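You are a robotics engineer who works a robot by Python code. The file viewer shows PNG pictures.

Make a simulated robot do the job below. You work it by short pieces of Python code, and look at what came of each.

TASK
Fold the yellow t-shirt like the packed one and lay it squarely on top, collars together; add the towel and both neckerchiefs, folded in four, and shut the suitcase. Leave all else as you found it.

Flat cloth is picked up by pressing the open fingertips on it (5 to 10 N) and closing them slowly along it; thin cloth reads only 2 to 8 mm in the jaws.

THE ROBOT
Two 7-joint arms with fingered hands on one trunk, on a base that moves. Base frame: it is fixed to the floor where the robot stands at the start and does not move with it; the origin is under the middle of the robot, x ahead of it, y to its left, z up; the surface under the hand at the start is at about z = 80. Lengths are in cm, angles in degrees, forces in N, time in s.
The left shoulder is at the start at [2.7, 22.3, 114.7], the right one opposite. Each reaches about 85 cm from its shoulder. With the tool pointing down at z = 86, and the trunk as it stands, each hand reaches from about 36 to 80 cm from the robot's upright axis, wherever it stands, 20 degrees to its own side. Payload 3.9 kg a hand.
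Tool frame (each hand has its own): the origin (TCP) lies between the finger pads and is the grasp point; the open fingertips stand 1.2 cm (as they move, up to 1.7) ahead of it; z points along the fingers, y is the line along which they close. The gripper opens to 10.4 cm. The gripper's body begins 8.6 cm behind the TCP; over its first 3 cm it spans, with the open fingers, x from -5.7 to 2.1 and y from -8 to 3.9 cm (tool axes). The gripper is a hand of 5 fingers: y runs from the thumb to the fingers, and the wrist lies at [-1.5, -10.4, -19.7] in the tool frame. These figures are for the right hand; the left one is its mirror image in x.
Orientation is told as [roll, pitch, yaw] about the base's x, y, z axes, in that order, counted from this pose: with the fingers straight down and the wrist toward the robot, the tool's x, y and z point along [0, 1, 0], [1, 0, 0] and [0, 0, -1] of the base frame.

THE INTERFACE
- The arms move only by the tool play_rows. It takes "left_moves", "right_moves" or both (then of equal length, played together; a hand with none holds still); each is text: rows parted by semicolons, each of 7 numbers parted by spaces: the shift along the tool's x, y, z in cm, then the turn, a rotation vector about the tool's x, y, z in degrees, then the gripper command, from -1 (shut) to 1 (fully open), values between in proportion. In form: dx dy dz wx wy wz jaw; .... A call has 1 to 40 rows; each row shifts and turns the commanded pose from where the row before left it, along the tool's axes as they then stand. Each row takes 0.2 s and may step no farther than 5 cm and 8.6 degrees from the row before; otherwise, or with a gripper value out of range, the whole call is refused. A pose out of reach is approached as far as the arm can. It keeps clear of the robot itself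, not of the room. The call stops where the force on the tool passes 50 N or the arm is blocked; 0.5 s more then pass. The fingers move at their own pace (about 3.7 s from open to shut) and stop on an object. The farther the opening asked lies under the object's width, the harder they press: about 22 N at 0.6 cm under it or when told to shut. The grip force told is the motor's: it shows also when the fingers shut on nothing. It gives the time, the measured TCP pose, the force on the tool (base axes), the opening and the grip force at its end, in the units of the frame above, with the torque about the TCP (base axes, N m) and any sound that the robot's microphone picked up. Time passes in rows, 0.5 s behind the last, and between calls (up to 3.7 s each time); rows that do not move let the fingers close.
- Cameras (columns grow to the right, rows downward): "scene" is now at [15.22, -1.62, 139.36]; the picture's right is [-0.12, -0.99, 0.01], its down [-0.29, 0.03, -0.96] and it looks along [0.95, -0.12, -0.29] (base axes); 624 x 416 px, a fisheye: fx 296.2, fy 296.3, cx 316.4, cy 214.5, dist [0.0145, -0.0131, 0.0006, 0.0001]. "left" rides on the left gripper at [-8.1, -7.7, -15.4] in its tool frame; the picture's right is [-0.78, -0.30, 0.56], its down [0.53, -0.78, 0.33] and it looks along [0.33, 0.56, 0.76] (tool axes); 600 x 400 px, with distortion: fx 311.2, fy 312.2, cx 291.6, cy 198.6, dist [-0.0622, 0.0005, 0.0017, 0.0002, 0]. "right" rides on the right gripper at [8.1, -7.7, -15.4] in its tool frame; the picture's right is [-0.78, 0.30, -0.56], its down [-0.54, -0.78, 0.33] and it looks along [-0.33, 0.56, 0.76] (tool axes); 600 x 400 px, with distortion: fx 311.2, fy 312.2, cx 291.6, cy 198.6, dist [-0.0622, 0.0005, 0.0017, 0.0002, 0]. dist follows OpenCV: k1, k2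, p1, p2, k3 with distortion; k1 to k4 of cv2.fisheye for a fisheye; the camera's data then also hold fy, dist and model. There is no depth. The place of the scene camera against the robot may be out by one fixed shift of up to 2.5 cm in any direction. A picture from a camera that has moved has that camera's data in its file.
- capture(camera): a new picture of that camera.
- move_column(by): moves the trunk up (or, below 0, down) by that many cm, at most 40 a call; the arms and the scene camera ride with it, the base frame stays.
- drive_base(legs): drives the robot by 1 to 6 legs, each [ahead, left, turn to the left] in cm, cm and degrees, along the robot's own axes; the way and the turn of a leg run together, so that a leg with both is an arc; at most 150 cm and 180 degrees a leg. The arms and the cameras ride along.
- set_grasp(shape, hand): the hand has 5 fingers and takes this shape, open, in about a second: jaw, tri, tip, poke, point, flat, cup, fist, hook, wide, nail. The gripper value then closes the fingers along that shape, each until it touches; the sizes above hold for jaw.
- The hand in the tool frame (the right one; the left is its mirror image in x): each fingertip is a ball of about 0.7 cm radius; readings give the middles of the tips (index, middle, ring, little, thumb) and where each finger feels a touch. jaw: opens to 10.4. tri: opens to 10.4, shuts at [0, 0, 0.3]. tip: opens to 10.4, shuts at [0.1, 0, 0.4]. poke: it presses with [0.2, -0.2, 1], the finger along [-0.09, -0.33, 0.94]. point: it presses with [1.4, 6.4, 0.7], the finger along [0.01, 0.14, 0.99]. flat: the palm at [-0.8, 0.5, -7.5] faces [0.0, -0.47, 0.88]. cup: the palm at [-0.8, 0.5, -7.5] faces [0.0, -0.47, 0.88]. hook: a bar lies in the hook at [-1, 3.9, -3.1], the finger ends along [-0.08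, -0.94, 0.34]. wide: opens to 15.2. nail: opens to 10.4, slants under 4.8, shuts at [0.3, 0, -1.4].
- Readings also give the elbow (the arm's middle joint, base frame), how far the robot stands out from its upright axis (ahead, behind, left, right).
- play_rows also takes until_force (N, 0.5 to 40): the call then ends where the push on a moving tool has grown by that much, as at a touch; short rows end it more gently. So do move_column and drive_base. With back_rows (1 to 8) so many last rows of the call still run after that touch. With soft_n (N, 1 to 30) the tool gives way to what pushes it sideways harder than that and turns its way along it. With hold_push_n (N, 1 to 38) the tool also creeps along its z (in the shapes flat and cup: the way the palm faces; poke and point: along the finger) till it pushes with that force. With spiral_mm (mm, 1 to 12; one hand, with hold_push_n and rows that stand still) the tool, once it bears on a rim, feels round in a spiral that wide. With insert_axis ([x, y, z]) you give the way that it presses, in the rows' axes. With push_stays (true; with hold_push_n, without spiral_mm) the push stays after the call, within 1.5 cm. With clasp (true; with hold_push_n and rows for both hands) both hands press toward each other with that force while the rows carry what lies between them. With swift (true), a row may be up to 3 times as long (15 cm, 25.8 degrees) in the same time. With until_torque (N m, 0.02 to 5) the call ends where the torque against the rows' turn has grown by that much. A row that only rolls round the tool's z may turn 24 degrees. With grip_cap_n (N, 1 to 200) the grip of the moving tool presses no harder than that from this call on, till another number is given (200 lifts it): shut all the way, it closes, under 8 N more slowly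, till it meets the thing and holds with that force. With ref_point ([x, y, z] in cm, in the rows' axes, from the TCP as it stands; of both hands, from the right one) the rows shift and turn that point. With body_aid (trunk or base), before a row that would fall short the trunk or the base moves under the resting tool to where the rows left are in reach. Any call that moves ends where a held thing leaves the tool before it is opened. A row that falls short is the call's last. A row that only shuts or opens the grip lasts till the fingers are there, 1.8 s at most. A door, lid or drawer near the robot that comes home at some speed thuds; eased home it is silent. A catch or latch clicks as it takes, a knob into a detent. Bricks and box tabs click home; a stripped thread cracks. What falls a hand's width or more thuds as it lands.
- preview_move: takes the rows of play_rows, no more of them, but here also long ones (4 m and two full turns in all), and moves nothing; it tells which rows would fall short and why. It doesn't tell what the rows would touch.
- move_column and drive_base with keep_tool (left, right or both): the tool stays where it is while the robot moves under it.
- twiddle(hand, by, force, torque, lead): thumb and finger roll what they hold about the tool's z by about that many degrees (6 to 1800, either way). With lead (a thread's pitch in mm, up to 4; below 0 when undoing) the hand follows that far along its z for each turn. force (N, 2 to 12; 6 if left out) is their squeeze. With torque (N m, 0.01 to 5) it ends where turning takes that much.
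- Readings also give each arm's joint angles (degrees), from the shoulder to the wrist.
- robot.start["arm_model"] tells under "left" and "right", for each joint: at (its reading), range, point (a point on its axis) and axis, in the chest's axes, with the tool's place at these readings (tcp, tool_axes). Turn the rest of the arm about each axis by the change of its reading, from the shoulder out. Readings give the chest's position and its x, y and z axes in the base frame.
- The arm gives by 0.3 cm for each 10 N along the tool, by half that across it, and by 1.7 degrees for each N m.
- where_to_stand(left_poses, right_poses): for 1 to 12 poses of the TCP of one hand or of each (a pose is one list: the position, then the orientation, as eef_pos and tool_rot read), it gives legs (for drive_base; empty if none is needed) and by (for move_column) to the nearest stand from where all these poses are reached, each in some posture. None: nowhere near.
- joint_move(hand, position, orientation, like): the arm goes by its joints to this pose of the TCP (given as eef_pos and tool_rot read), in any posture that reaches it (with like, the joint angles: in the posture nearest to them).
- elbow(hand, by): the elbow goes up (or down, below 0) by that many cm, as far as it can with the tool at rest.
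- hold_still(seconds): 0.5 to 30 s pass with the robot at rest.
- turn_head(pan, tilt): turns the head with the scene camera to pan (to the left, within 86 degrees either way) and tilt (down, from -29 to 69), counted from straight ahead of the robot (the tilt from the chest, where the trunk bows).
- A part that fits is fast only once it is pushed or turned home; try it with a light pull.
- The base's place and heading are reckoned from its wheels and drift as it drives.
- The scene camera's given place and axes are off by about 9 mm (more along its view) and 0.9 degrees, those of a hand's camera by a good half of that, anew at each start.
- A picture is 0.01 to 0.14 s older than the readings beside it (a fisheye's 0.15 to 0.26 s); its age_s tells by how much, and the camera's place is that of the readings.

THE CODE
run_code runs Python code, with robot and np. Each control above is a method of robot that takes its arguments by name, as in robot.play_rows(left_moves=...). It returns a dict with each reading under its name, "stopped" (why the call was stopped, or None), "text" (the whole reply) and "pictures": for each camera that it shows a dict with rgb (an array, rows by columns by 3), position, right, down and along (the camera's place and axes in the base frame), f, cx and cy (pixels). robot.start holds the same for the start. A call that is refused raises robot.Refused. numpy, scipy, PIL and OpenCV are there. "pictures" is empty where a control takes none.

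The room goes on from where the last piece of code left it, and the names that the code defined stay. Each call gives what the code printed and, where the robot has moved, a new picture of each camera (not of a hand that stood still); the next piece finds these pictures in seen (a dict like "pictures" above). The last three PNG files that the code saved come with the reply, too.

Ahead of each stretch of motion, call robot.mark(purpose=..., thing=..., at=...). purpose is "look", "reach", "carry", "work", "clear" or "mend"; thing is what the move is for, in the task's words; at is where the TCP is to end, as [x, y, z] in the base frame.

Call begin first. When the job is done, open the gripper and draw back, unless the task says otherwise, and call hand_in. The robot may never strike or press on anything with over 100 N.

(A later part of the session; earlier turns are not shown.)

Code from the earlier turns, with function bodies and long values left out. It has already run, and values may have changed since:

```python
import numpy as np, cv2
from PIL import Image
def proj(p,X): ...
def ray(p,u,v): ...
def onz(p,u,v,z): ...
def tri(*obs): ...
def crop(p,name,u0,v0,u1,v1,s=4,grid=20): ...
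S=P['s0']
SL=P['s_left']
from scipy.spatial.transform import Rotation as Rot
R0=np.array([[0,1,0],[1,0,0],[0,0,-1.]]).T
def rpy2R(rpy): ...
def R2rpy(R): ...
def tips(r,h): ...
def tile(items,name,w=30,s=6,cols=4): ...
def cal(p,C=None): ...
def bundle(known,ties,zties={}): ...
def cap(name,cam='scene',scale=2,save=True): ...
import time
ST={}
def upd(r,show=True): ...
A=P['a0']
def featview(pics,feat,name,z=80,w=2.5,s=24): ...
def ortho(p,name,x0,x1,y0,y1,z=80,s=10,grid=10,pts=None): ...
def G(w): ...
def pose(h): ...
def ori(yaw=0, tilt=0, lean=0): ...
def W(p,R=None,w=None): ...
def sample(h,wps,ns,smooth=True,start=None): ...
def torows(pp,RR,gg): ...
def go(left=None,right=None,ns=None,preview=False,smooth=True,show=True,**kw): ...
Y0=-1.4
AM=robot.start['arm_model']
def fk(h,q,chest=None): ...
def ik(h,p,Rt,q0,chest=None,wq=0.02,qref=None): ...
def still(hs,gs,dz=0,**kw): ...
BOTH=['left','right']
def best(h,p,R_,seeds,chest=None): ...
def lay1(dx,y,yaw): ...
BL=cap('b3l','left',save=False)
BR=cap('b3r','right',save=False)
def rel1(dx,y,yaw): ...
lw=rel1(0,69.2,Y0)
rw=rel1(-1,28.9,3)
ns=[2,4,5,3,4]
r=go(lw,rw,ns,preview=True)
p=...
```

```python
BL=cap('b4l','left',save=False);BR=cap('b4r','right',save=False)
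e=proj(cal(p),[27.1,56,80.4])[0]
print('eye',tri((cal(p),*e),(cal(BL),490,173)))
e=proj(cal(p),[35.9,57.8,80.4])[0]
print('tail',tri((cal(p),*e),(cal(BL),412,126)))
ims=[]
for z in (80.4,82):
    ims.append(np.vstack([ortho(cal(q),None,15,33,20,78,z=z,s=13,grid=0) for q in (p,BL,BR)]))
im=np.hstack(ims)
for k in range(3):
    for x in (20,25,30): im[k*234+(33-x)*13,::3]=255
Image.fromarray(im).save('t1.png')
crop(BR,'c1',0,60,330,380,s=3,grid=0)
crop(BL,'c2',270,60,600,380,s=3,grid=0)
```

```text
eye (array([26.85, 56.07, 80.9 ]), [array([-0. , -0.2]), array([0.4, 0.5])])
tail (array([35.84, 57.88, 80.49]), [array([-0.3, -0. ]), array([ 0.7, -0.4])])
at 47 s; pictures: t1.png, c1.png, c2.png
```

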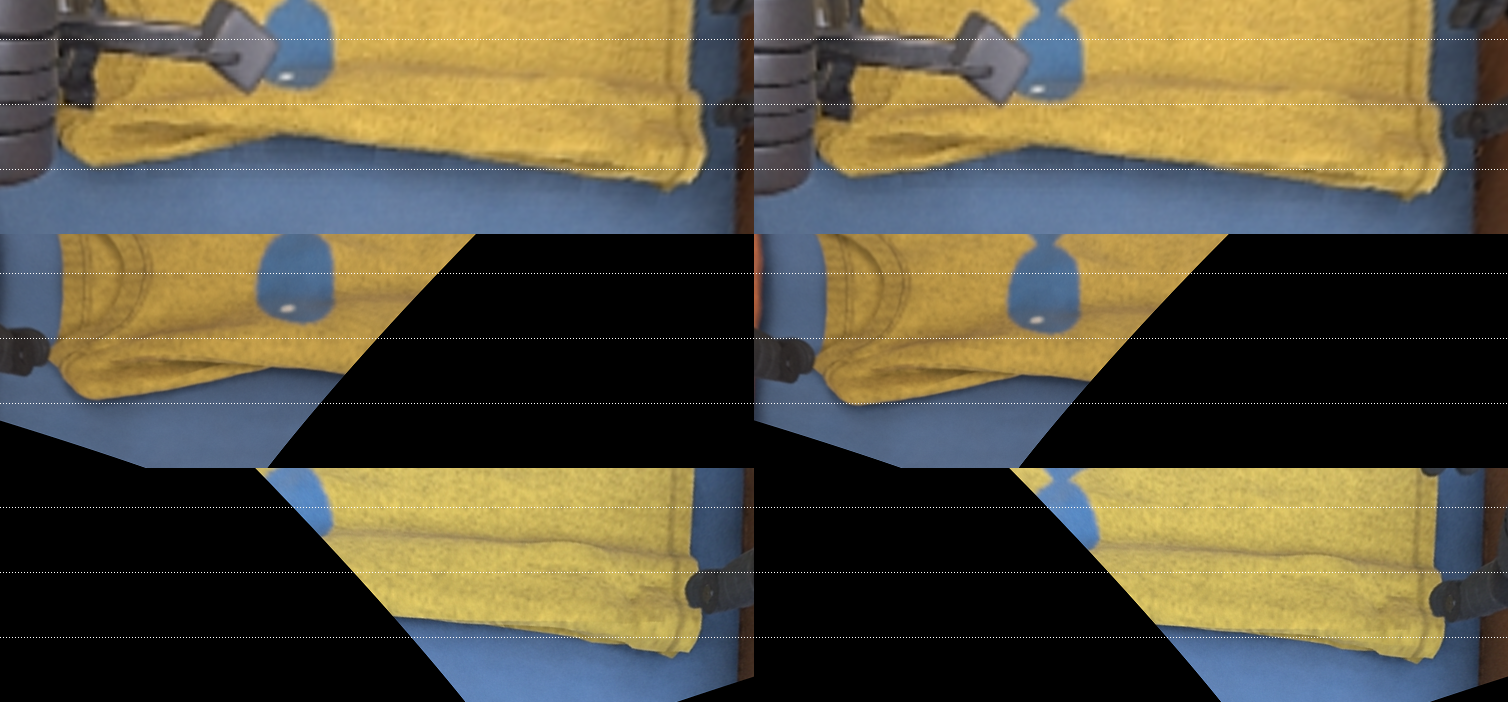

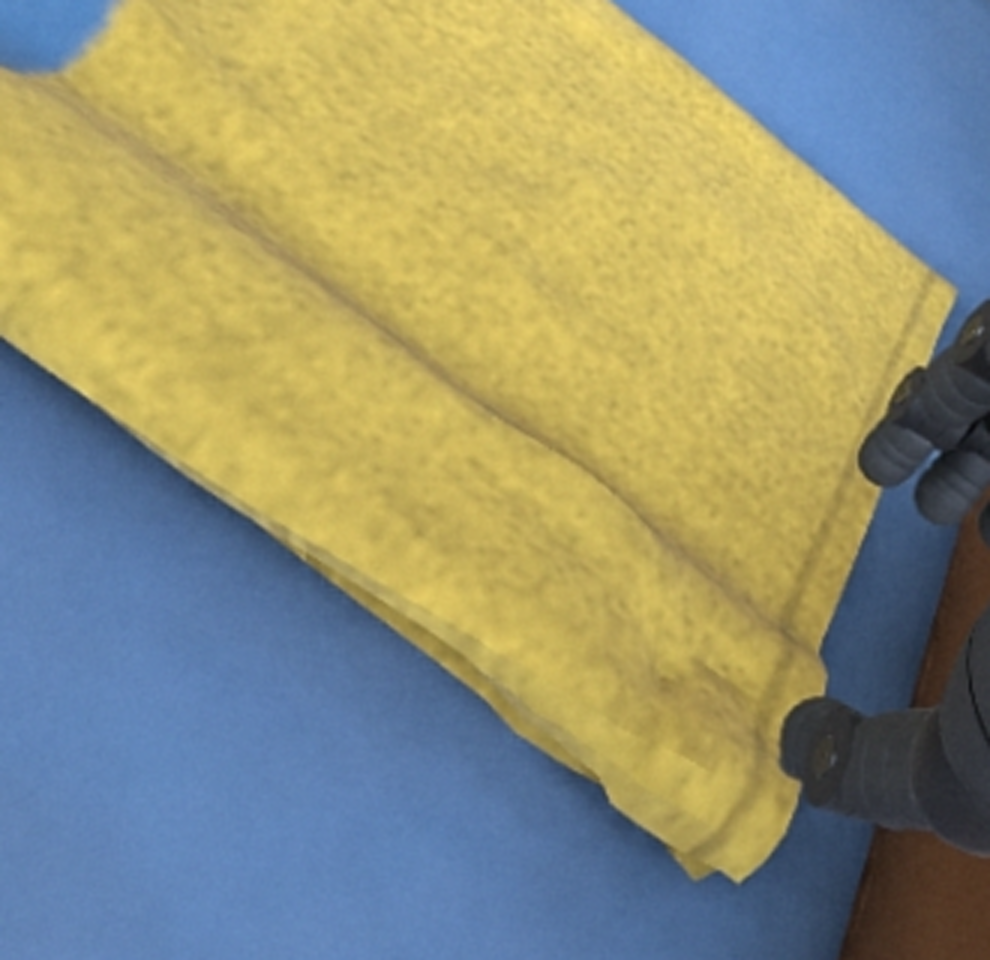

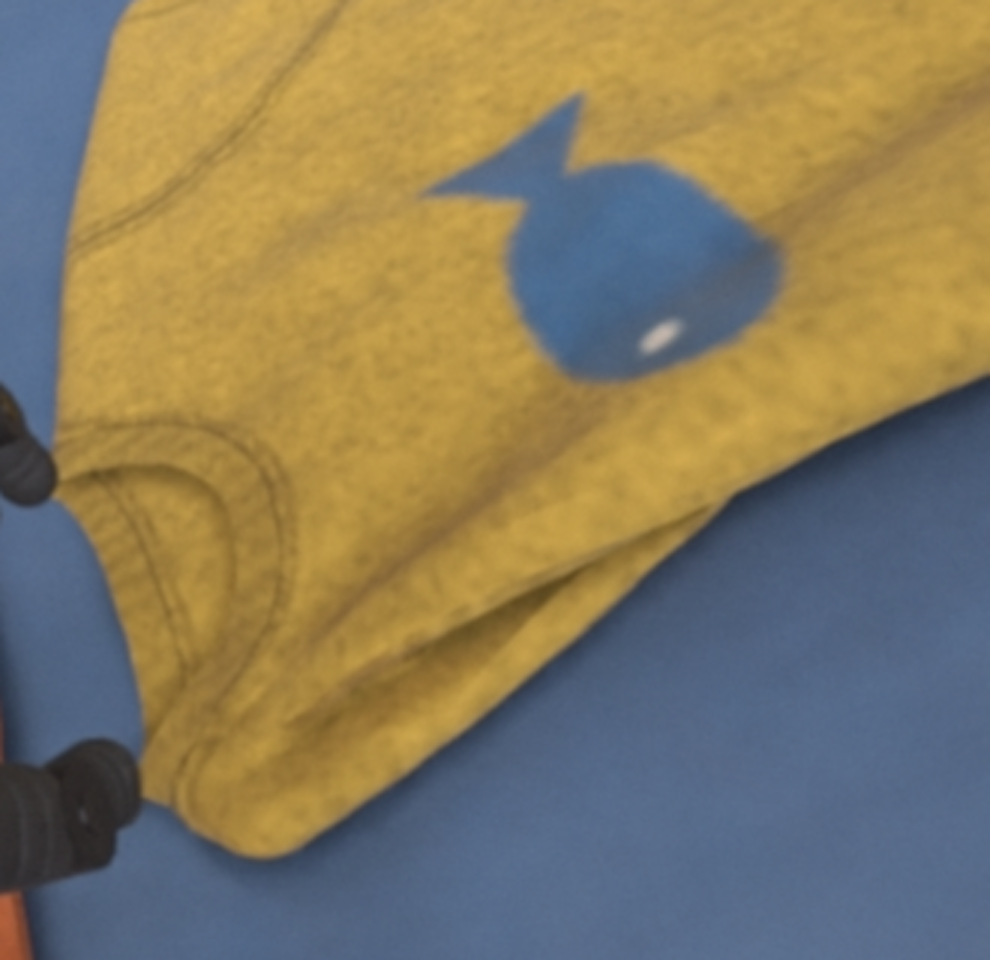

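```python
robot.mark(purpose="reach", thing="yellow t-shirt", at=[38.65,28.6,81.3])
lw=[W([37.5,69,87.5],ori(Y0),5),W([39.9,68.8,82.2])]
rw=[W([36.3,28.9,87.5],ori(Y0),5),W([38.65,28.6,82.2])]
r=go(lw,rw,[6,4],preview=True)
def pinch(hs,w,n=7):
    k=int(np.ceil(w/0.55))
    still(hs,[None]*6,hold_push_n=n)
    return still(hs,list(np.linspace(G(w),-1,k+1)[1:])+[-1],hold_push_n=n)
if 'fall short' not in r['text']:
    go(lw,rw,[6,4])
    robot.mark(purpose="work", thing="yellow t-shirt", at=[38.65,28.6,81.3])
    pinch(BOTH,5)
    p=cap('c0');ortho(cal(p),'o1',10,65,18,80,z=80.4,s=20,grid=5)
```

```text
every row is in reach
left fingertips at the last pose, as now bent (base frame): [[43.1, 68.1, 81.8], [43.1, 69.8, 81.8], [43.3, 71.5, 82.2], [43.5, 72.9, 83.4], [36.6, 68.9, 81.9]]
right fingertips at the last pose, as now bent (base frame): [[41.8, 29.2, 81.8], [41.8, 27.5, 81.8], [41.8, 25.8, 82.2], [41.9, 24.3, 83.4], [35.3, 28.8, 81.9]]
t 50.1 stopped: None | base [-17.15, 63.51, -0.5] trunk [-26.3, 12.8]
  left [39.89, 68.76, 82.23] [0.1, -0.1, -1.1] F [-0.3, 0.0, 0.3] w 4.88 g 0.0 elb [15.6, 97.1, 107.4] q [80.2, 23.7, -93.8, 88.6, 41.5, -67.8, 75.7]
  right [38.65, 28.77, 82.25] [0.0, 0.0, -1.2] F [0.1, -0.1, -0.1] w 4.77 g 0.0 elb [-0.1, 17.2, 97.6] q [39.9, 48.9, -33.4, 92.7, -138.1, 67.1, -153.4]
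  > left joints allow a turn about the tool's z of: [120.0, -100.0]
  > right joints allow a turn about the tool's z of: [150.0, -10.0]
t 51.9 stopped: None | base [-17.15, 63.51, -0.5] trunk [-26.3, 12.8]
  left [39.9, 68.76, 81.36] [0.0, -0.2, -1.1] F [0.2, 0.2, 7.6] w 4.99 g 0.1 elb [15.5, 96.9, 106.8] q [79.1, 23.4, -93.9, 87.5, 40.7, -66.9, 75.7]
  right [38.66, 28.68, 81.31] [-0.1, -0.3, -1.3] F [-0.1, -0.3, 7.4] w 4.93 g 0.1 elb [-0.2, 17.3, 97.3] q [39.2, 48.6, -33.8, 91.6, -138.7, 65.3, -153.5]
  > left_mean force: [0.06, 0.1, 3.79]
  > right_mean force: [0.1, -0.19, 3.38]
  > left joints allow a turn about the tool's z of: [120.0, -100.0]
  > right joints allow a turn about the tool's z of: [140.0, -10.0]
t 57.2 stopped: None | base [-17.15, 63.51, -0.5] trunk [-26.3, 12.8]
  left [39.92, 68.64, 81.3] [-0.2, -0.5, -1.2] F [-0.4, -1.1, 7.1] w 0.64 g 22.0 elb [15.5, 96.9, 106.7] q [78.9, 23.4, -93.8, 87.6, 40.1, -66.7, 75.9]
  right [38.76, 28.71, 81.24] [0.1, -0.6, -1.3] F [0.4, -0.3, 8.1] w 0.64 g 22.1 elb [-0.2, 17.4, 97.2] q [39.1, 48.5, -33.9, 91.5, -138.8, 64.9, -153.4]
  > left_mean force: [0.41, -0.12, 6.79]
  > right_mean force: [0.56, 0.15, 6.87]
  > left joints allow a turn about the tool's z of: [120.0, -100.0]
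  > right joints allow a turn about the tool's z of: [140.0, -10.0]
at 57 s; pictures: scene, right, left, c0.png, o1.png
```

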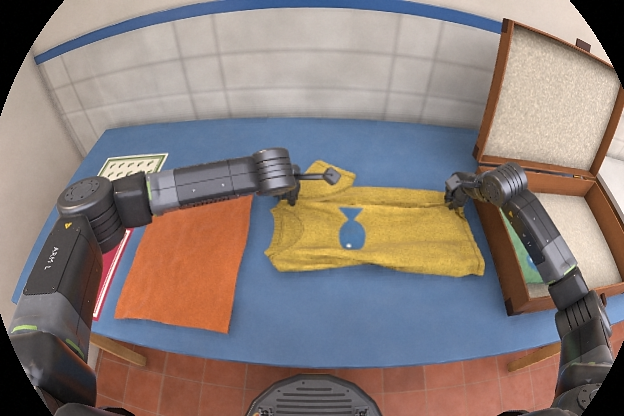

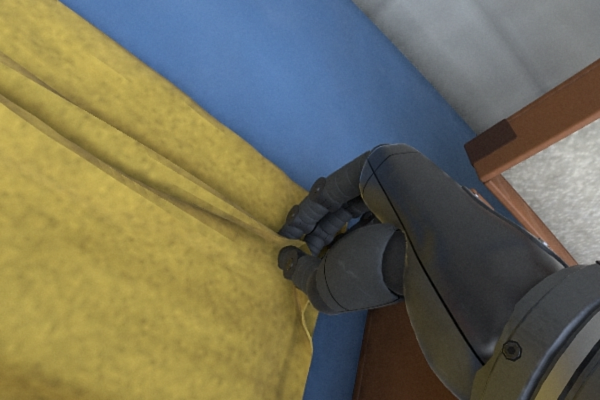

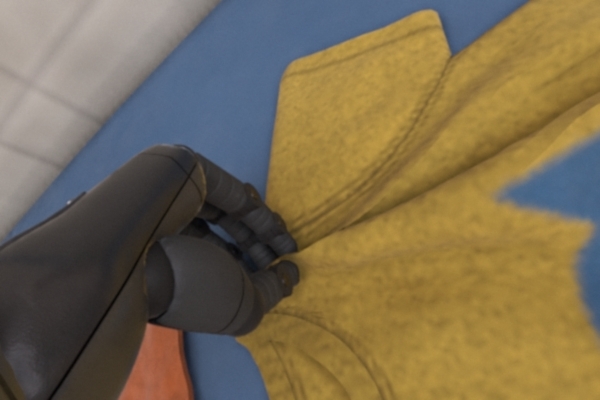

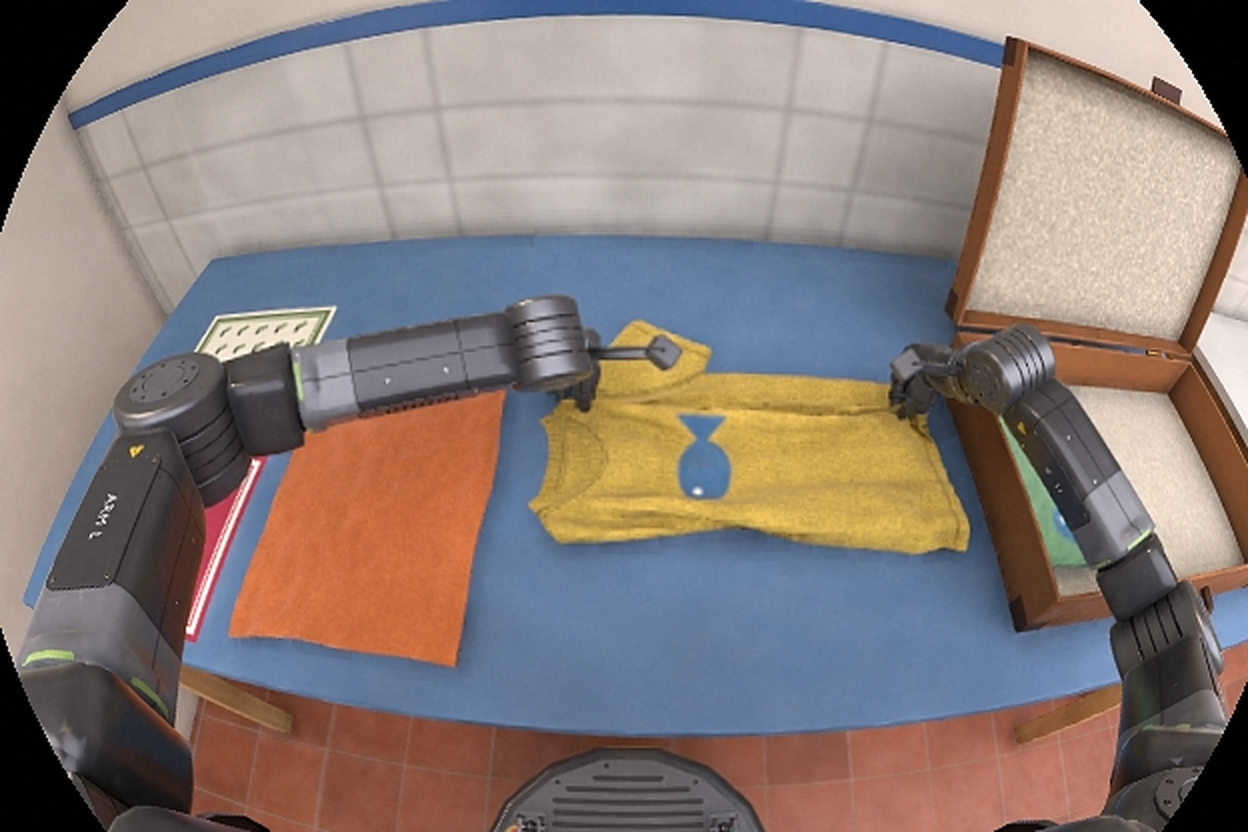

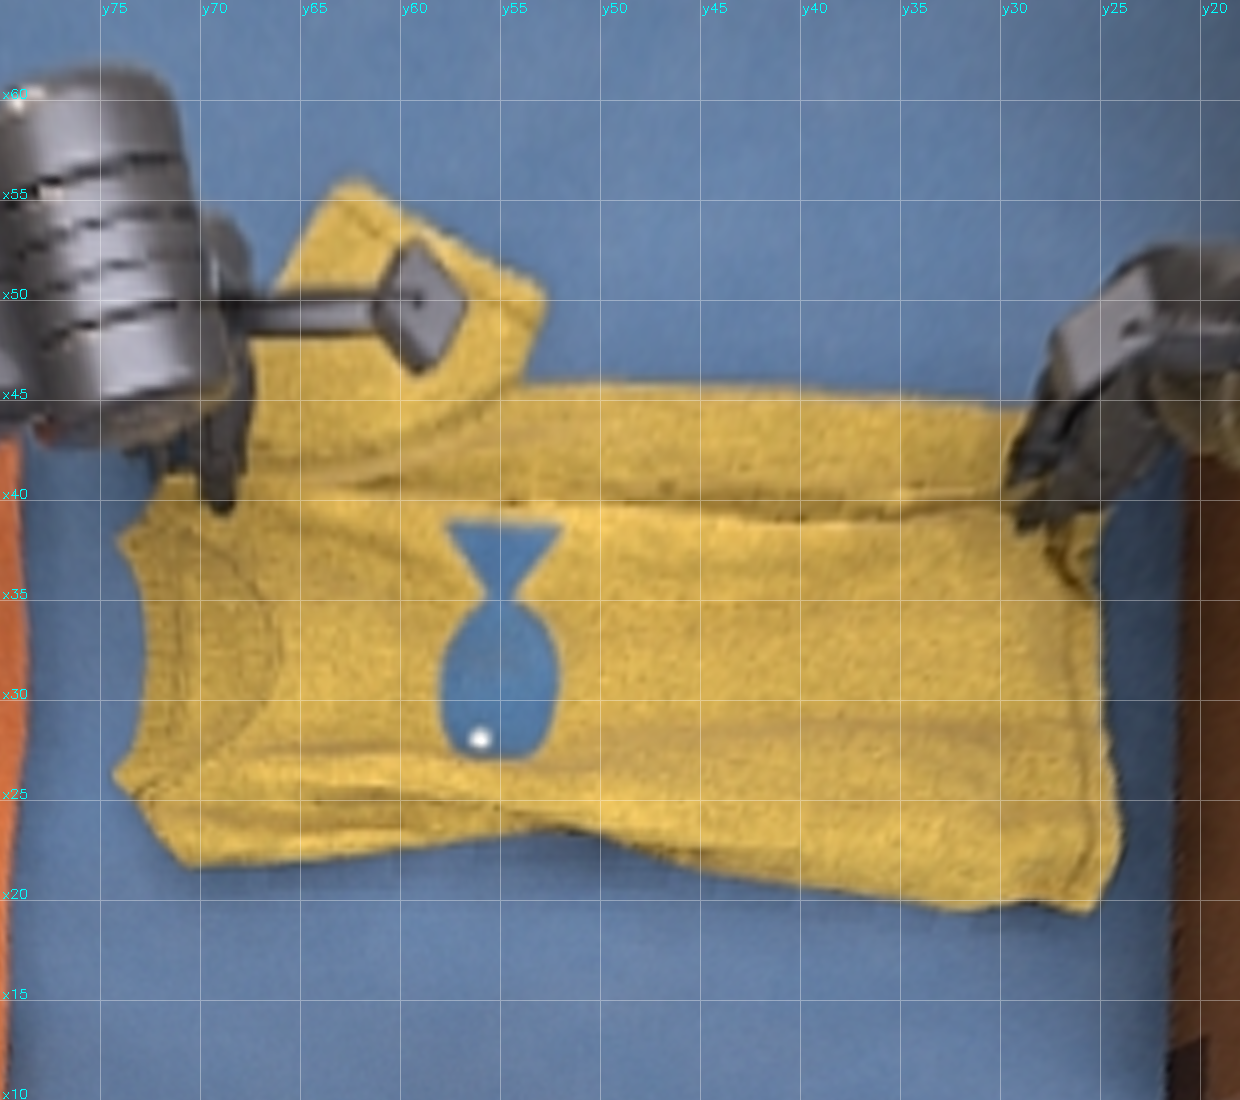

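```python
lw=[W([37.5,68.7,86]),W([28,68.7,96.5]),W([23.5,68.7,101],ori(Y0,0))]
rw=[W([36.2,28.7,86]),W([26.6,28.7,96.5]),W([22,28.7,101],ori(Y0,0))]
r=go(lw,rw,[4,7,4],preview=True)
if 'fall short' not in r['text']:
    robot.mark(purpose="work", thing="yellow t-shirt", at=[22,28.7,101])
    go(lw,rw,[4,7,4]);p=cap('c1')
```

```text
every row is in reach
left fingertips at the last pose, as now bent (base frame): [[24.7, 68.4, 100.3], [24.6, 70.0, 100.4], [24.3, 71.7, 100.7], [24.5, 73.2, 101.9], [23.1, 68.9, 100.6]]
right fingertips at the last pose, as now bent (base frame): [[23.1, 29.3, 100.3], [22.9, 27.7, 100.4], [22.7, 25.9, 100.7], [22.9, 24.5, 101.9], [21.9, 28.8, 100.7]]
t 61.0 stopped: None | base [-17.15, 63.51, -0.5] trunk [-26.3, 12.8]
  left [23.55, 68.86, 100.68] [-0.1, 0.4, -1.7] F [-0.1, -0.4, -0.2] w 0.57 g 21.8 elb [14.8, 100.8, 116.3] q [96.3, 30.8, -80.3, 126.6, 61.6, -98.9, 89.7]
  right [22.09, 28.75, 100.74] [-0.1, 0.7, -1.3] F [0.0, 0.4, -0.4] w 0.26 g 21.9 elb [-9.8, 9.0, 110.4] q [36.0, 80.1, -14.3, 130.1, -109.9, 83.3, -136.9]
  > left joints allow a turn about the tool's z of: [240.0, -130.0]
  > right joints allow a turn about the tool's z of: [40.0, -20.0]
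at 61 s; pictures: scene, right, left, c1.png
```

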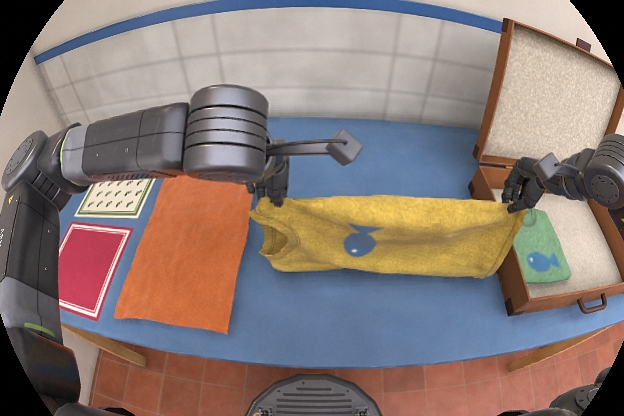

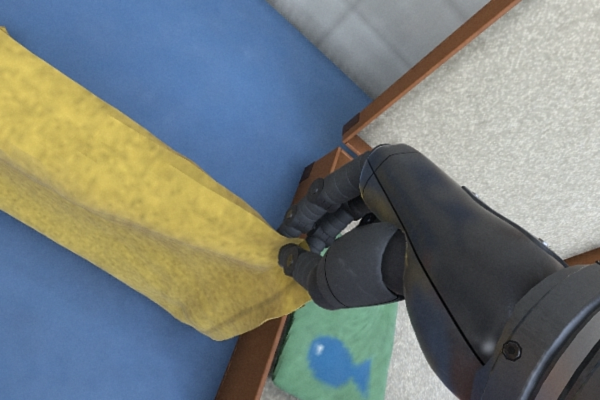

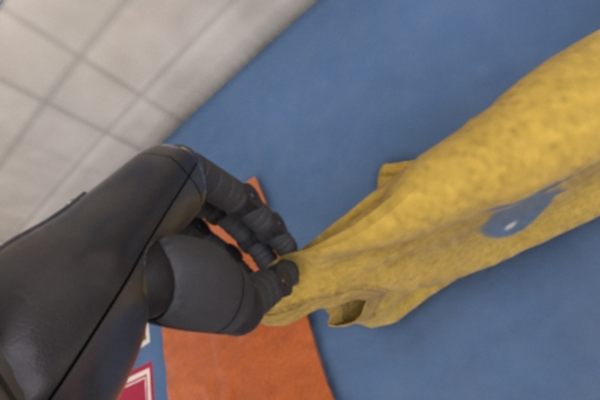

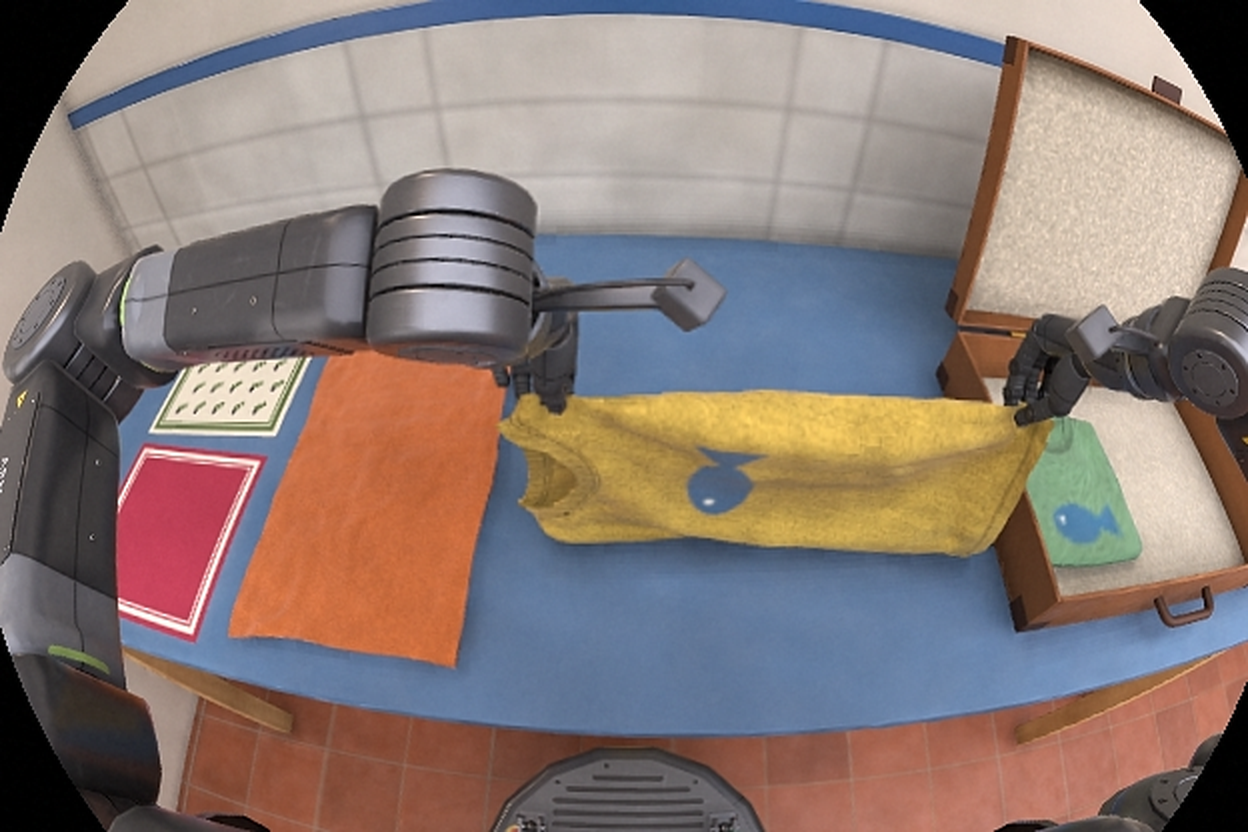

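```python
def lay2(dx,y):
    return [W([21.9+dx,y,98],ori(Y0,-3)),W([23.2+dx,y,94.5],ori(Y0,-10)),W([27.6+dx,y,90],ori(Y0,-21)),W([32.3+dx,y,85.4],ori(Y0,-31)),W([36+dx,y,83.2],ori(Y0,-33)),W([38.8+dx,y,82.6],ori(Y0,-33))]
lw=lay2(0,68.9);rw=lay2(-1.5,28.7);ns=[3,3,4,5,4,3]
r=go(lw,rw,ns,preview=True)
if 'fall short' not in r['text']:
    robot.mark(purpose="work", thing="yellow t-shirt", at=[37.3,28.7,82.6])
    go(lw,rw,ns);p=cap('c2');ortho(cal(p),'o1',10,55,18,80,z=80.6,s=20,grid=5)
```

```text
every row is in reach
left fingertips at the last pose, as now bent (base frame): [[39.5, 68.4, 81.7], [39.5, 70.1, 81.9], [39.3, 71.8, 82.3], [40.2, 73.2, 83.2], [38.4, 69.0, 82.8]]
right fingertips at the last pose, as now bent (base frame): [[38.0, 29.4, 81.6], [37.8, 27.4, 81.9], [37.6, 25.8, 82.3], [38.4, 24.3, 83.2], [37.3, 28.7, 82.5]]
t 66.9 stopped: None | base [-17.15, 63.51, -0.5] trunk [-26.3, 12.8]
  left [38.87, 68.95, 82.58] [0.4, 32.9, -1.2] F [-0.7, -0.3, 0.7] w 0.55 g 21.5 elb [17.5, 89.8, 108.1] q [81.5, 10.7, -85.6, 54.3, 76.1, -82.0, 42.8]
  right [37.3, 28.64, 82.55] [-0.4, 32.8, -1.3] F [0.1, 0.7, -0.1] w 0.18 g 21.8 elb [9.2, 22.4, 102.1] q [62.7, 37.3, -46.4, 61.8, -123.9, 93.5, -166.5]
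  > left joints allow a turn about the tool's z of: [60.0, -50.0]
  > right joints allow a turn about the tool's z of: [80.0, 0.0]
at 67 s; pictures: scene, right, left, c2.png, o1.png
```

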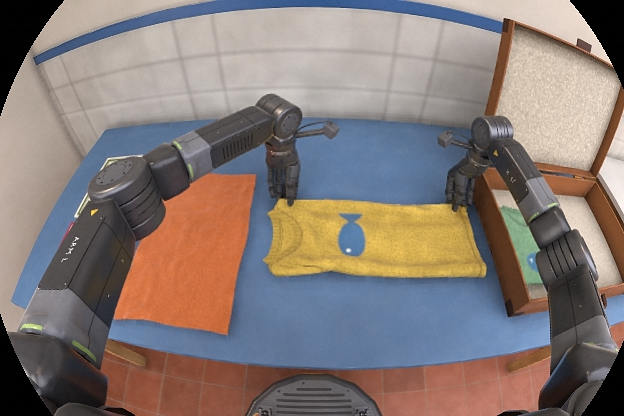

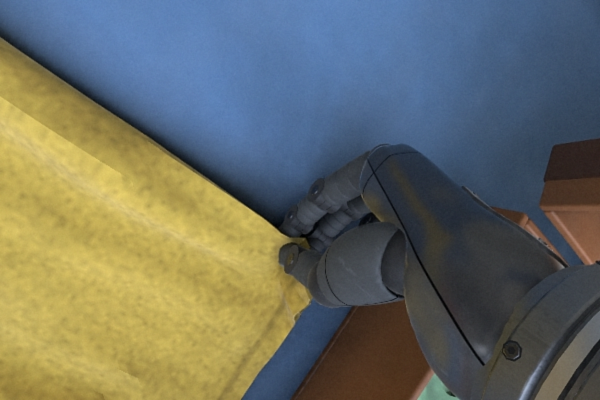

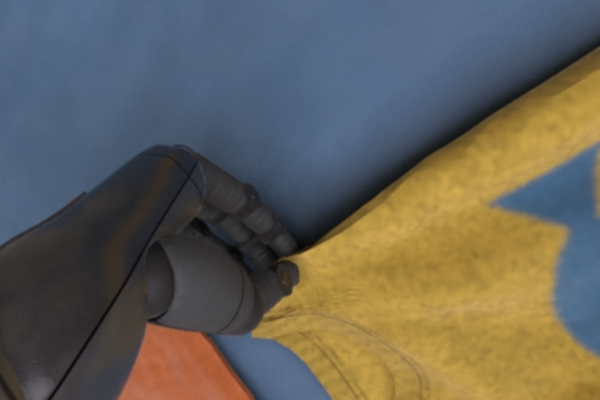

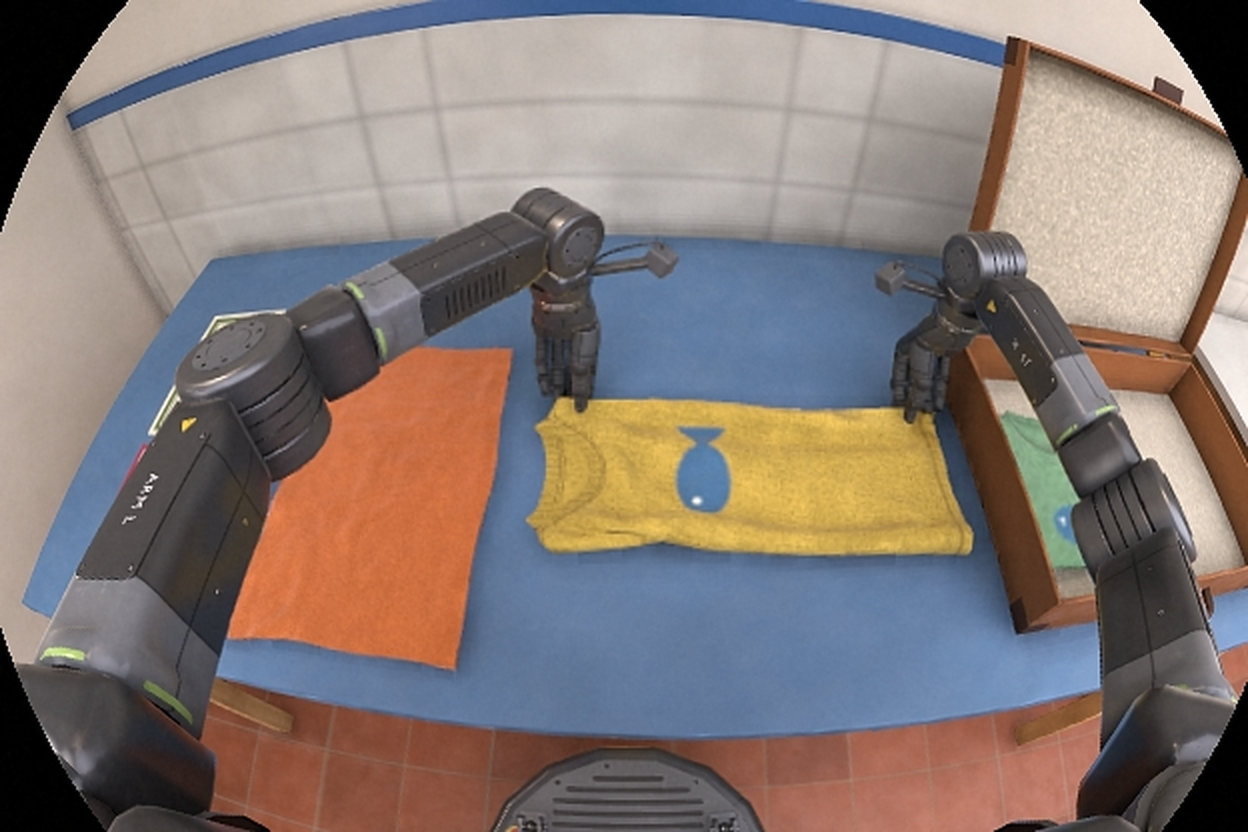

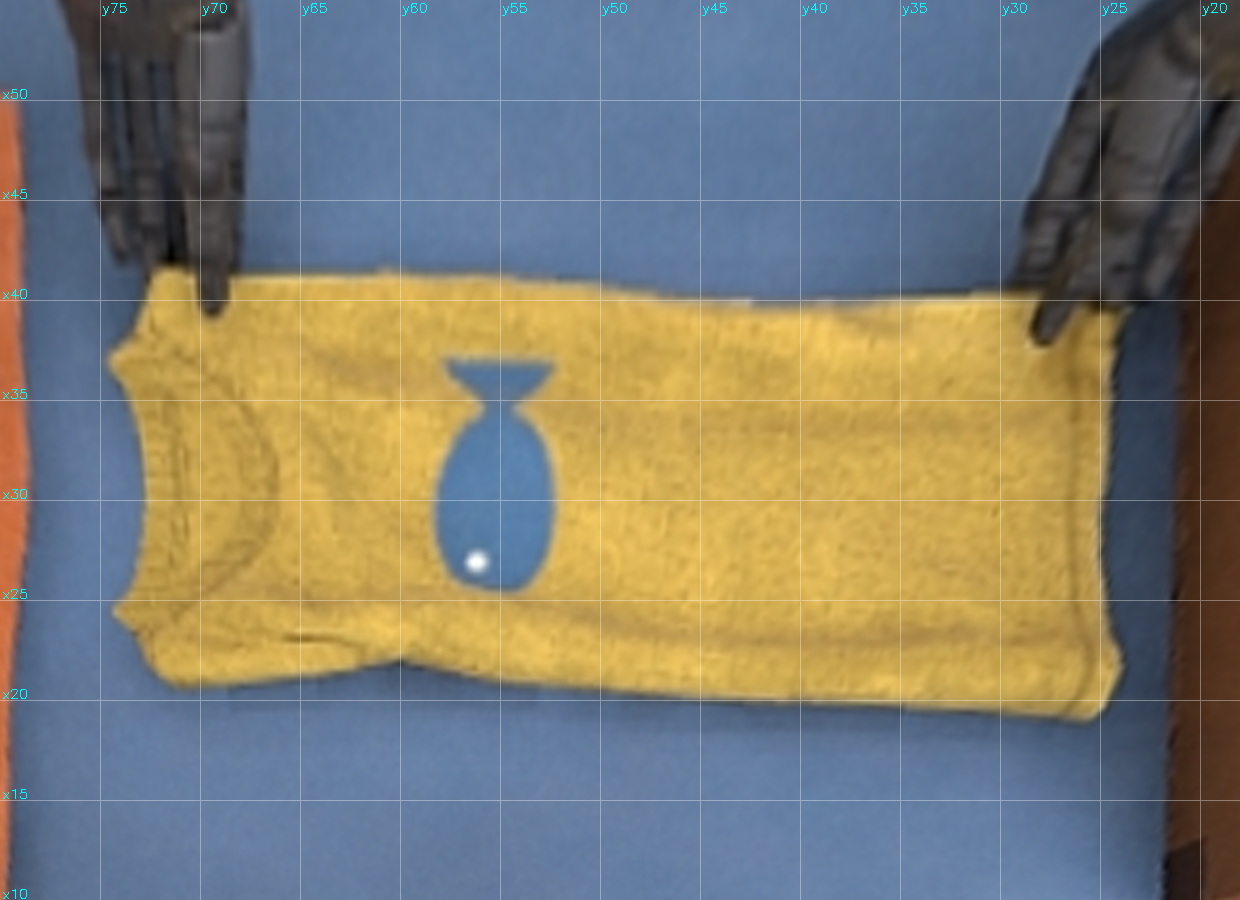

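```python
def rel2(dx,y):
    return [W([38.9+dx,y,82.6],ori(Y0,-31),2.2),W([43+dx,y,82.5],ori(Y0,-22),2.4),W([43.5+dx,y+0.3,86],ori(Y0,-14),3.2),W([41+dx,y+0.8,93],ori(Y0,-4),5)]
lw=rel2(0,68.9);rw=rel2(-1.5,28.7);ns=[4,5,3,4]
r=go(lw,rw,ns,preview=True)
if 'fall short' not in r['text']:
    robot.mark(purpose="clear", thing="yellow t-shirt", at=[39.5,29.5,93])
    go(lw,rw,ns);p=cap('c3');ortho(cal(p),'o1',10,55,18,80,z=81,s=20,grid=5)
```

```text
every row is in reach
left fingertips at the last pose, as now bent (base frame): [[42.1, 69.2, 92.5], [41.9, 70.8, 92.7], [41.6, 72.5, 93.0], [41.9, 74.0, 94.2], [40.5, 69.8, 93.0]]
right fingertips at the last pose, as now bent (base frame): [[40.6, 30.1, 92.4], [40.2, 28.3, 92.6], [39.7, 26.6, 93.0], [40.1, 25.1, 94.1], [39.5, 29.5, 93.0]]
t 70.6 stopped: None | base [-17.15, 63.51, -0.5] trunk [-26.3, 12.8]
  left [40.96, 69.75, 93.06] [-0.1, 4.0, -1.3] F [0.0, -0.3, -0.1] w 4.75 g 0.0 elb [16.2, 97.6, 112.7] q [89.7, 24.7, -86.4, 87.4, 57.0, -76.4, 64.6]
  right [39.47, 29.36, 93.03] [0.2, 3.9, -1.4] F [1.3, 0.0, 0.4] w 4.77 g 0.0 elb [4.1, 16.9, 103.0] q [57.8, 49.9, -38.2, 92.0, -128.2, 82.3, -153.4]
  > left joints allow a turn about the tool's z of: [110.0, -100.0]
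  > right joints allow a turn about the tool's z of: [140.0, -10.0]
at 71 s; pictures: scene, right, left, c3.png, o1.png
```

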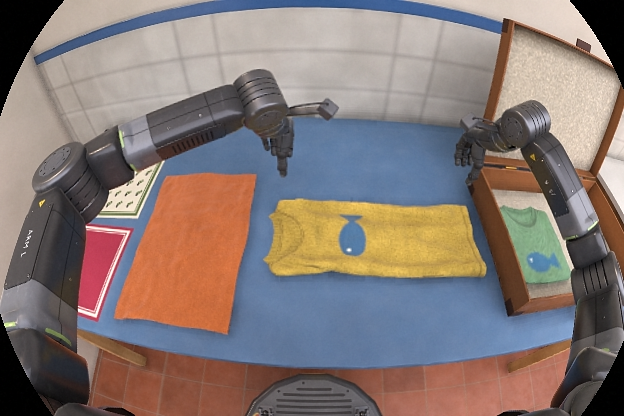

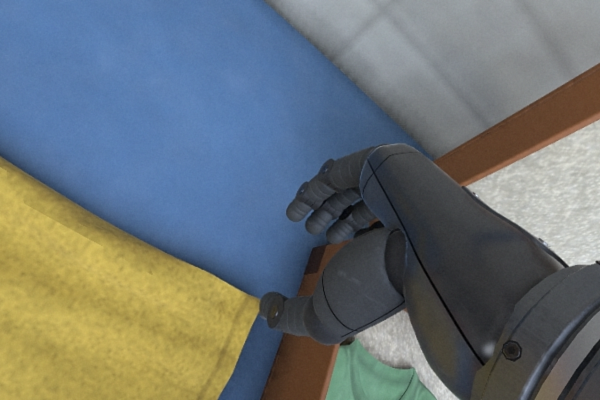

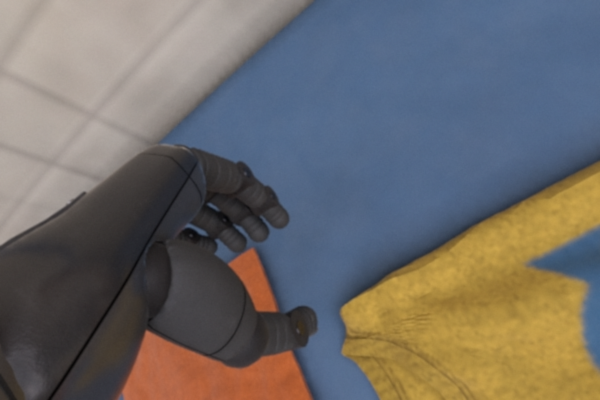

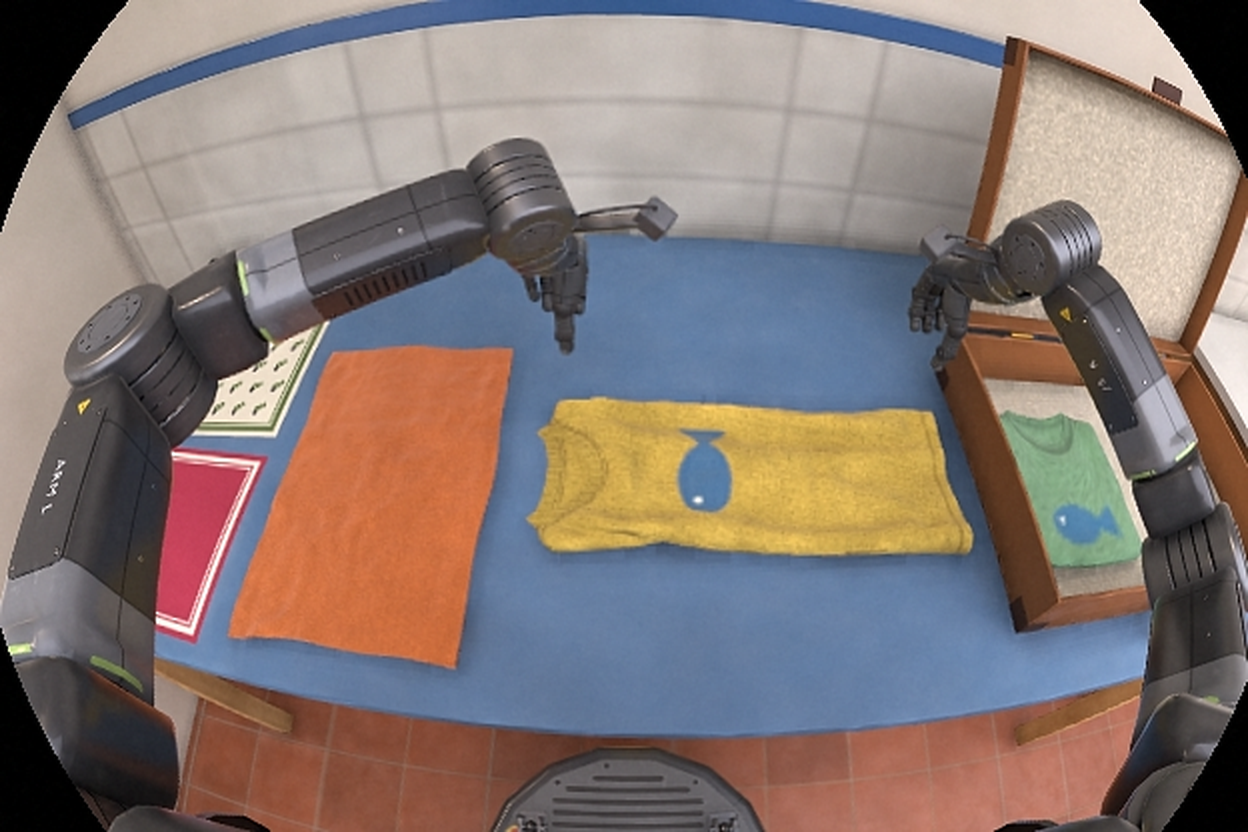

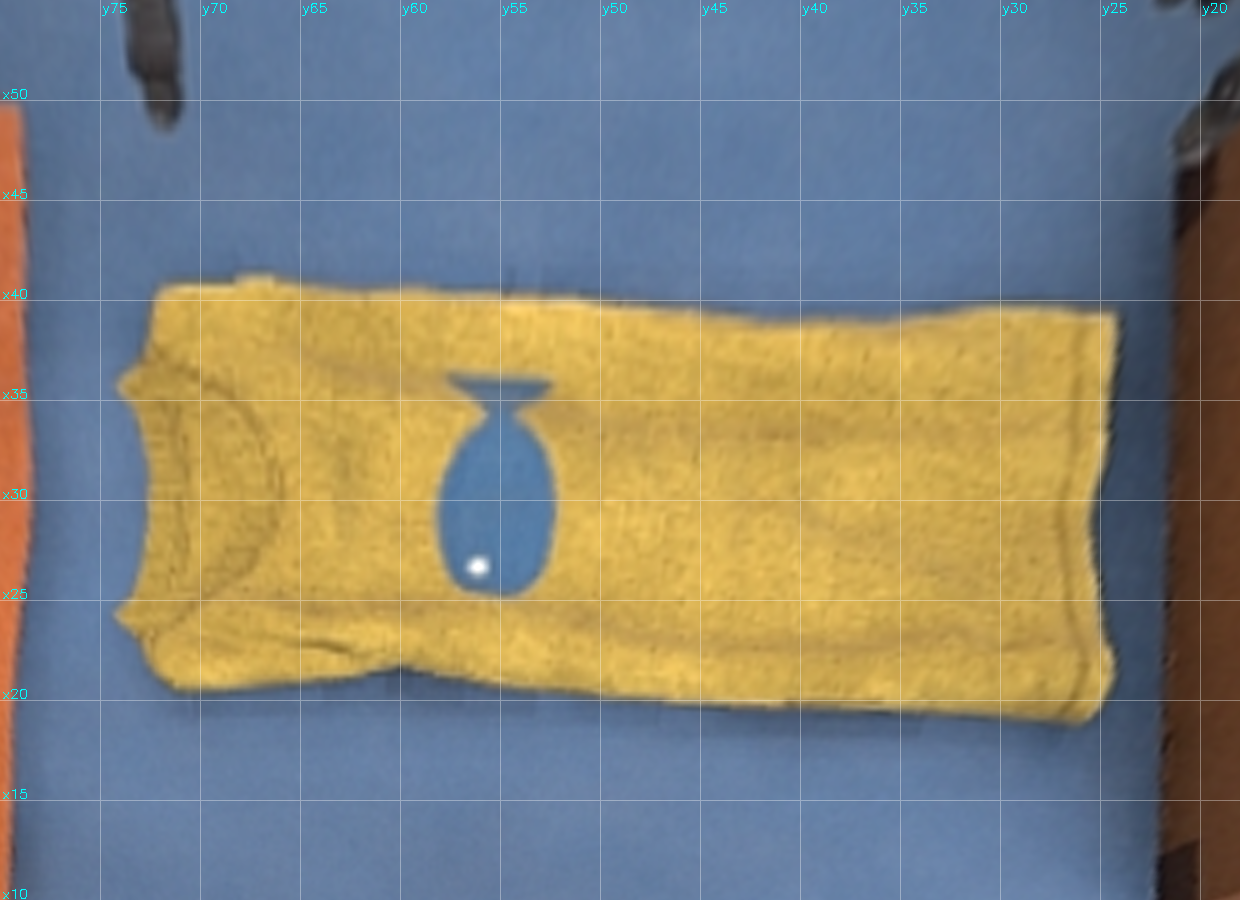

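```python
crop(A,'c1',440,195,545,300,s=9,grid=10)
print('eye',tri((cal(S),253.5,325.5),(cal(A),483,263.5),(cal(SL),378,350.5)))
def chest_at(x,y,hd,dz=0):
    Rz=Rot.from_euler('z',hd,degrees=True).as_matrix()
    return np.array([x,y,114.87+dz])+Rz@[-1.17,-0.28,0],Rz@Rot.from_euler('y',3.46,degrees=True).as_matrix()
def pair(c,yaw,tilt,sep=14.4,toe=15,lean=6):
    Rp=Rot.from_euler('z',yaw,degrees=True).as_matrix()@Rot.from_euler('y',-tilt,degrees=True).as_matrix()
    out={}
    for h,s in (('left',1),('right',-1)):
        Rh=Rot.from_euler('x',-s*lean,degrees=True).as_matrix()@Rot.from_euler('z',-s*toe,degrees=True).as_matrix()@R0
        out[h]=(np.array(c,float)+Rp@[0,s*sep/2,0],Rp@Rh)
    return out
pp=pair([30,48.5,81.8],90,0)
cams=[pp[h][0]+pp[h][1]@[s*8.1,-7.7,-15.4] for h,s in(('left',-1),('right',1))];print(cams,np.linalg.norm(cams[0]-cams[1]))
# fast kinematics
def mkfk(h):
    m=AM[h];ax=np.array(m['axis']);ax/=np.linalg.norm(ax,axis=1)[:,None];pt=np.array(m['point']);at=np.array(m['at'])
    K=np.array([[[0,-a[2],a[1]],[a[2],0,-a[0]],[-a[1],a[0],0]] for a in ax]);K2=K@K;tcp=np.array(m['tcp']);TA=np.array(m['tool_axes']).T
    def f(q):
        th=np.radians(q-at);Rs=np.eye(3)+np.sin(th)[:,None,None]*K+(1-np.cos(th))[:,None,None]*K2
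        Rm=np.eye(3);t=np.zeros(3);P_=np.empty((7,3));A_=np.empty((7,3))
        for i in range(7):
            P_[i]=Rm@pt[i]+t;A_[i]=Rm@ax[i];t=Rm@(pt[i]-Rs[i]@pt[i])+t;Rm=Rm@Rs[i]
        return Rm@tcp+t,Rm@TA,P_,A_
    return f
FK={h:mkfk(h) for h in BOTH};RG={h:np.array(AM[h]['range']) for h in BOTH}
def fik(h,p,Rt,q0,ch,it=60):
    cp_,C=ch;p=C.T@(p-cp_);Rt=C.T@Rt;q=np.array(q0,float);rg=RG[h]
    for k in range(it):
        t,T,P_,A_=FK[h](q)
        e=np.r_[(p-t)/20,Rot.from_matrix(Rt@T.T).as_rotvec()]
        J=np.vstack([np.cross(A_,t-P_).T/20,A_.T])
        Ji=J.T@np.linalg.inv(J@J.T+1e-3*np.eye(6))
        g=(np.exp(-(q-rg[:,0])/12)-np.exp(-(rg[:,1]-q)/12))*0.25
        dq=np.degrees(Ji@e+(np.eye(7)-Ji@J)@g*(k<it-8));dq*=min(1,15/max(1e-9,abs(dq).max()))
        q=np.clip(q+dq,rg[:,0],rg[:,1])
    t,T,P_,A_=FK[h](q)
    err=np.linalg.norm(p-t)+np.degrees(Rot.from_matrix(Rt@T.T).magnitude())/2
    return q,err,float(np.minimum(q-rg[:,0],rg[:,1]-q).min()),P_@C.T+cp_
def segd(a,b,c,d):
    s=np.linspace(0,1,9)[:,None];X=a+(b-a)*s;Y=c+(d-c)*s
    return np.linalg.norm(X[:,None]-Y[None],axis=2).min()
def evalstand(ch,keys,verbose=False):
    qs={h:np.array(ST[h+'_joint angles']) for h in BOTH};out=[]
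    for k in keys:
        pp=pair(*k);r={}
        for h in BOTH:
            qs[h],e,m,P_=fik(h,*pp[h],qs[h],ch,40);r[h]=(e,m,P_)
            if verbose: print('  ',h,k,np.round(qs[h]).astype(int),round(e,1),'elb',np.round(P_[3]),'wr',np.round(P_[5]))
        d=segd(r['left'][2][3],r['left'][2][5],r['right'][2][3],r['right'][2][5])
        out.append([int(r[h][1]) if r[h][0]<0.6 else -int(np.ceil(r[h][0])) for h in BOTH]+[int(d)])
    return out
keys=[([30,48.5,90],60,0),([30,48.5,81.8],90,0),([30,48.5,113],90,15),([36,28,113],45,20),([40,7,112],0,20),([39,7,104],0,20),([18.7,7,85],0,18)]
t0=time.time()
for dz in (0,10):
  for x,y,hd in [(-15,20,0),(-15,20,20),(-15,10,20),(-15,10,35),(-20,15,25),(-15,0,30),(-12,28,10),(-20,5,20)]:
    print(dz,x,y,hd,evalstand(chest_at(x,y,hd,dz),keys))
print(time.time()-t0)
```

```text
eye (array([21.85, 10.77, 82.12]), [array([0.6, 0.4]), array([-0.4, -1. ]), array([-0.8,  0.5])])
[array([26.99, 38.97, 97.73]), array([33.01, 38.97, 97.73])] 6.02117824750437
0 -15 20 0 [[6, -20, 26], [10, -59, 24], [7, -50, 22], [21, -74, 30], [39, -76, 36], [39, -79, 39], [14, -82, 45]]
0 -15 20 20 [[22, -4, 26], [17, -47, 17], [16, -38, 17], [29, 1, 26], [17, 17, 26], [18, 11, 26], [22, -68, 34]]
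0 -15 10 20 [[28, -11, 26], [20, -49, 19], [15, -41, 17], [30, -70, 32], [32, -90, 36], [34, -87, 39], [12, -92, 46]]
0 -15 10 35 [[41, 2, 26], [24, -40, 20], [20, -36, 20], [32, 17, 26], [15, 7, 26], [17, 0, 26], [20, -26, 22]]
0 -20 15 25 [[35, -12, 26], [22, -50, 16], [18, -38, 17], [30, 0, 26], [13, 22, 26], [15, 16, 26], [28, -42, 29]]
0 -15 0 30 [[49, -21, 26], [31, -48, 19], [19, -40, 20], [39, 22, 26], [33, 14, 26], [36, 8, 26], [14, -10, 23]]
0 -12 28 10 [[8, -5, 26], [4, -47, 16], [13, -30, 21], [23, -5, 26], [16, 22, 26], [16, 16, 26], [12, -7, 28]]
0 -20 5 20 [[44, -25, 27], [26, -54, 20], [17, -48, 18], [37, -65, 39], [34, -99, 42], [36, -84, 44], [18, -99, 49]]
10 -15 20 0 [[14, -36, 30], [12, -64, 23], [10, -55, 21], [17, -80, 36], [38, -90, 41], [39, -87, 46], [24, -97, 55]]
10 -15 20 20 [[28, -8, 26], [16, -54, 16], [18, -54, 12], [27, -89, 29], [17, -90, 37], [18, -91, 32], [27, -97, 53]]
10 -15 10 20 [[34, -19, 26], [25, -57, 18], [16, -40, 19], [25, 17, 26], [32, 11, 26], [33, 6, 26], [25, -14, 21]]
10 -15 10 35 [[48, -2, 26], [29, -46, 19], [20, -33, 22], [31, 21, 26], [15, 1, 26], [16, 0, 26], [32, -18, 17]]
10 -20 15 25 [[42, -18, 26], [25, -55, 16], [18, -45, 16], [29, -77, 37], [14, -112, 40], [15, -102, 45], [30, -112, 55]]
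10 -15 0 30 [[55, -24, 25], [39, -56, 17], [17, -42, 19], [34, 28, 26], [34, 9, 26], [35, 4, 26], [27, -6, 24]]
10 -12 28 10 [[15, -8, 26], [7, -49, 18], [13, -32, 21], [21, -6, 26], [15, 18, 26], [16, 17, 26], [19, -54, 24]]
10 -20 5 20 [[50, -31, 27], [33, -62, 17], [16, -50, 17], [36, -73, 44], [34, -106, 46], [36, -86, 50], [30, -115, 58]]
2.2769153118133545
at 71 s; pictures: c1.png
```

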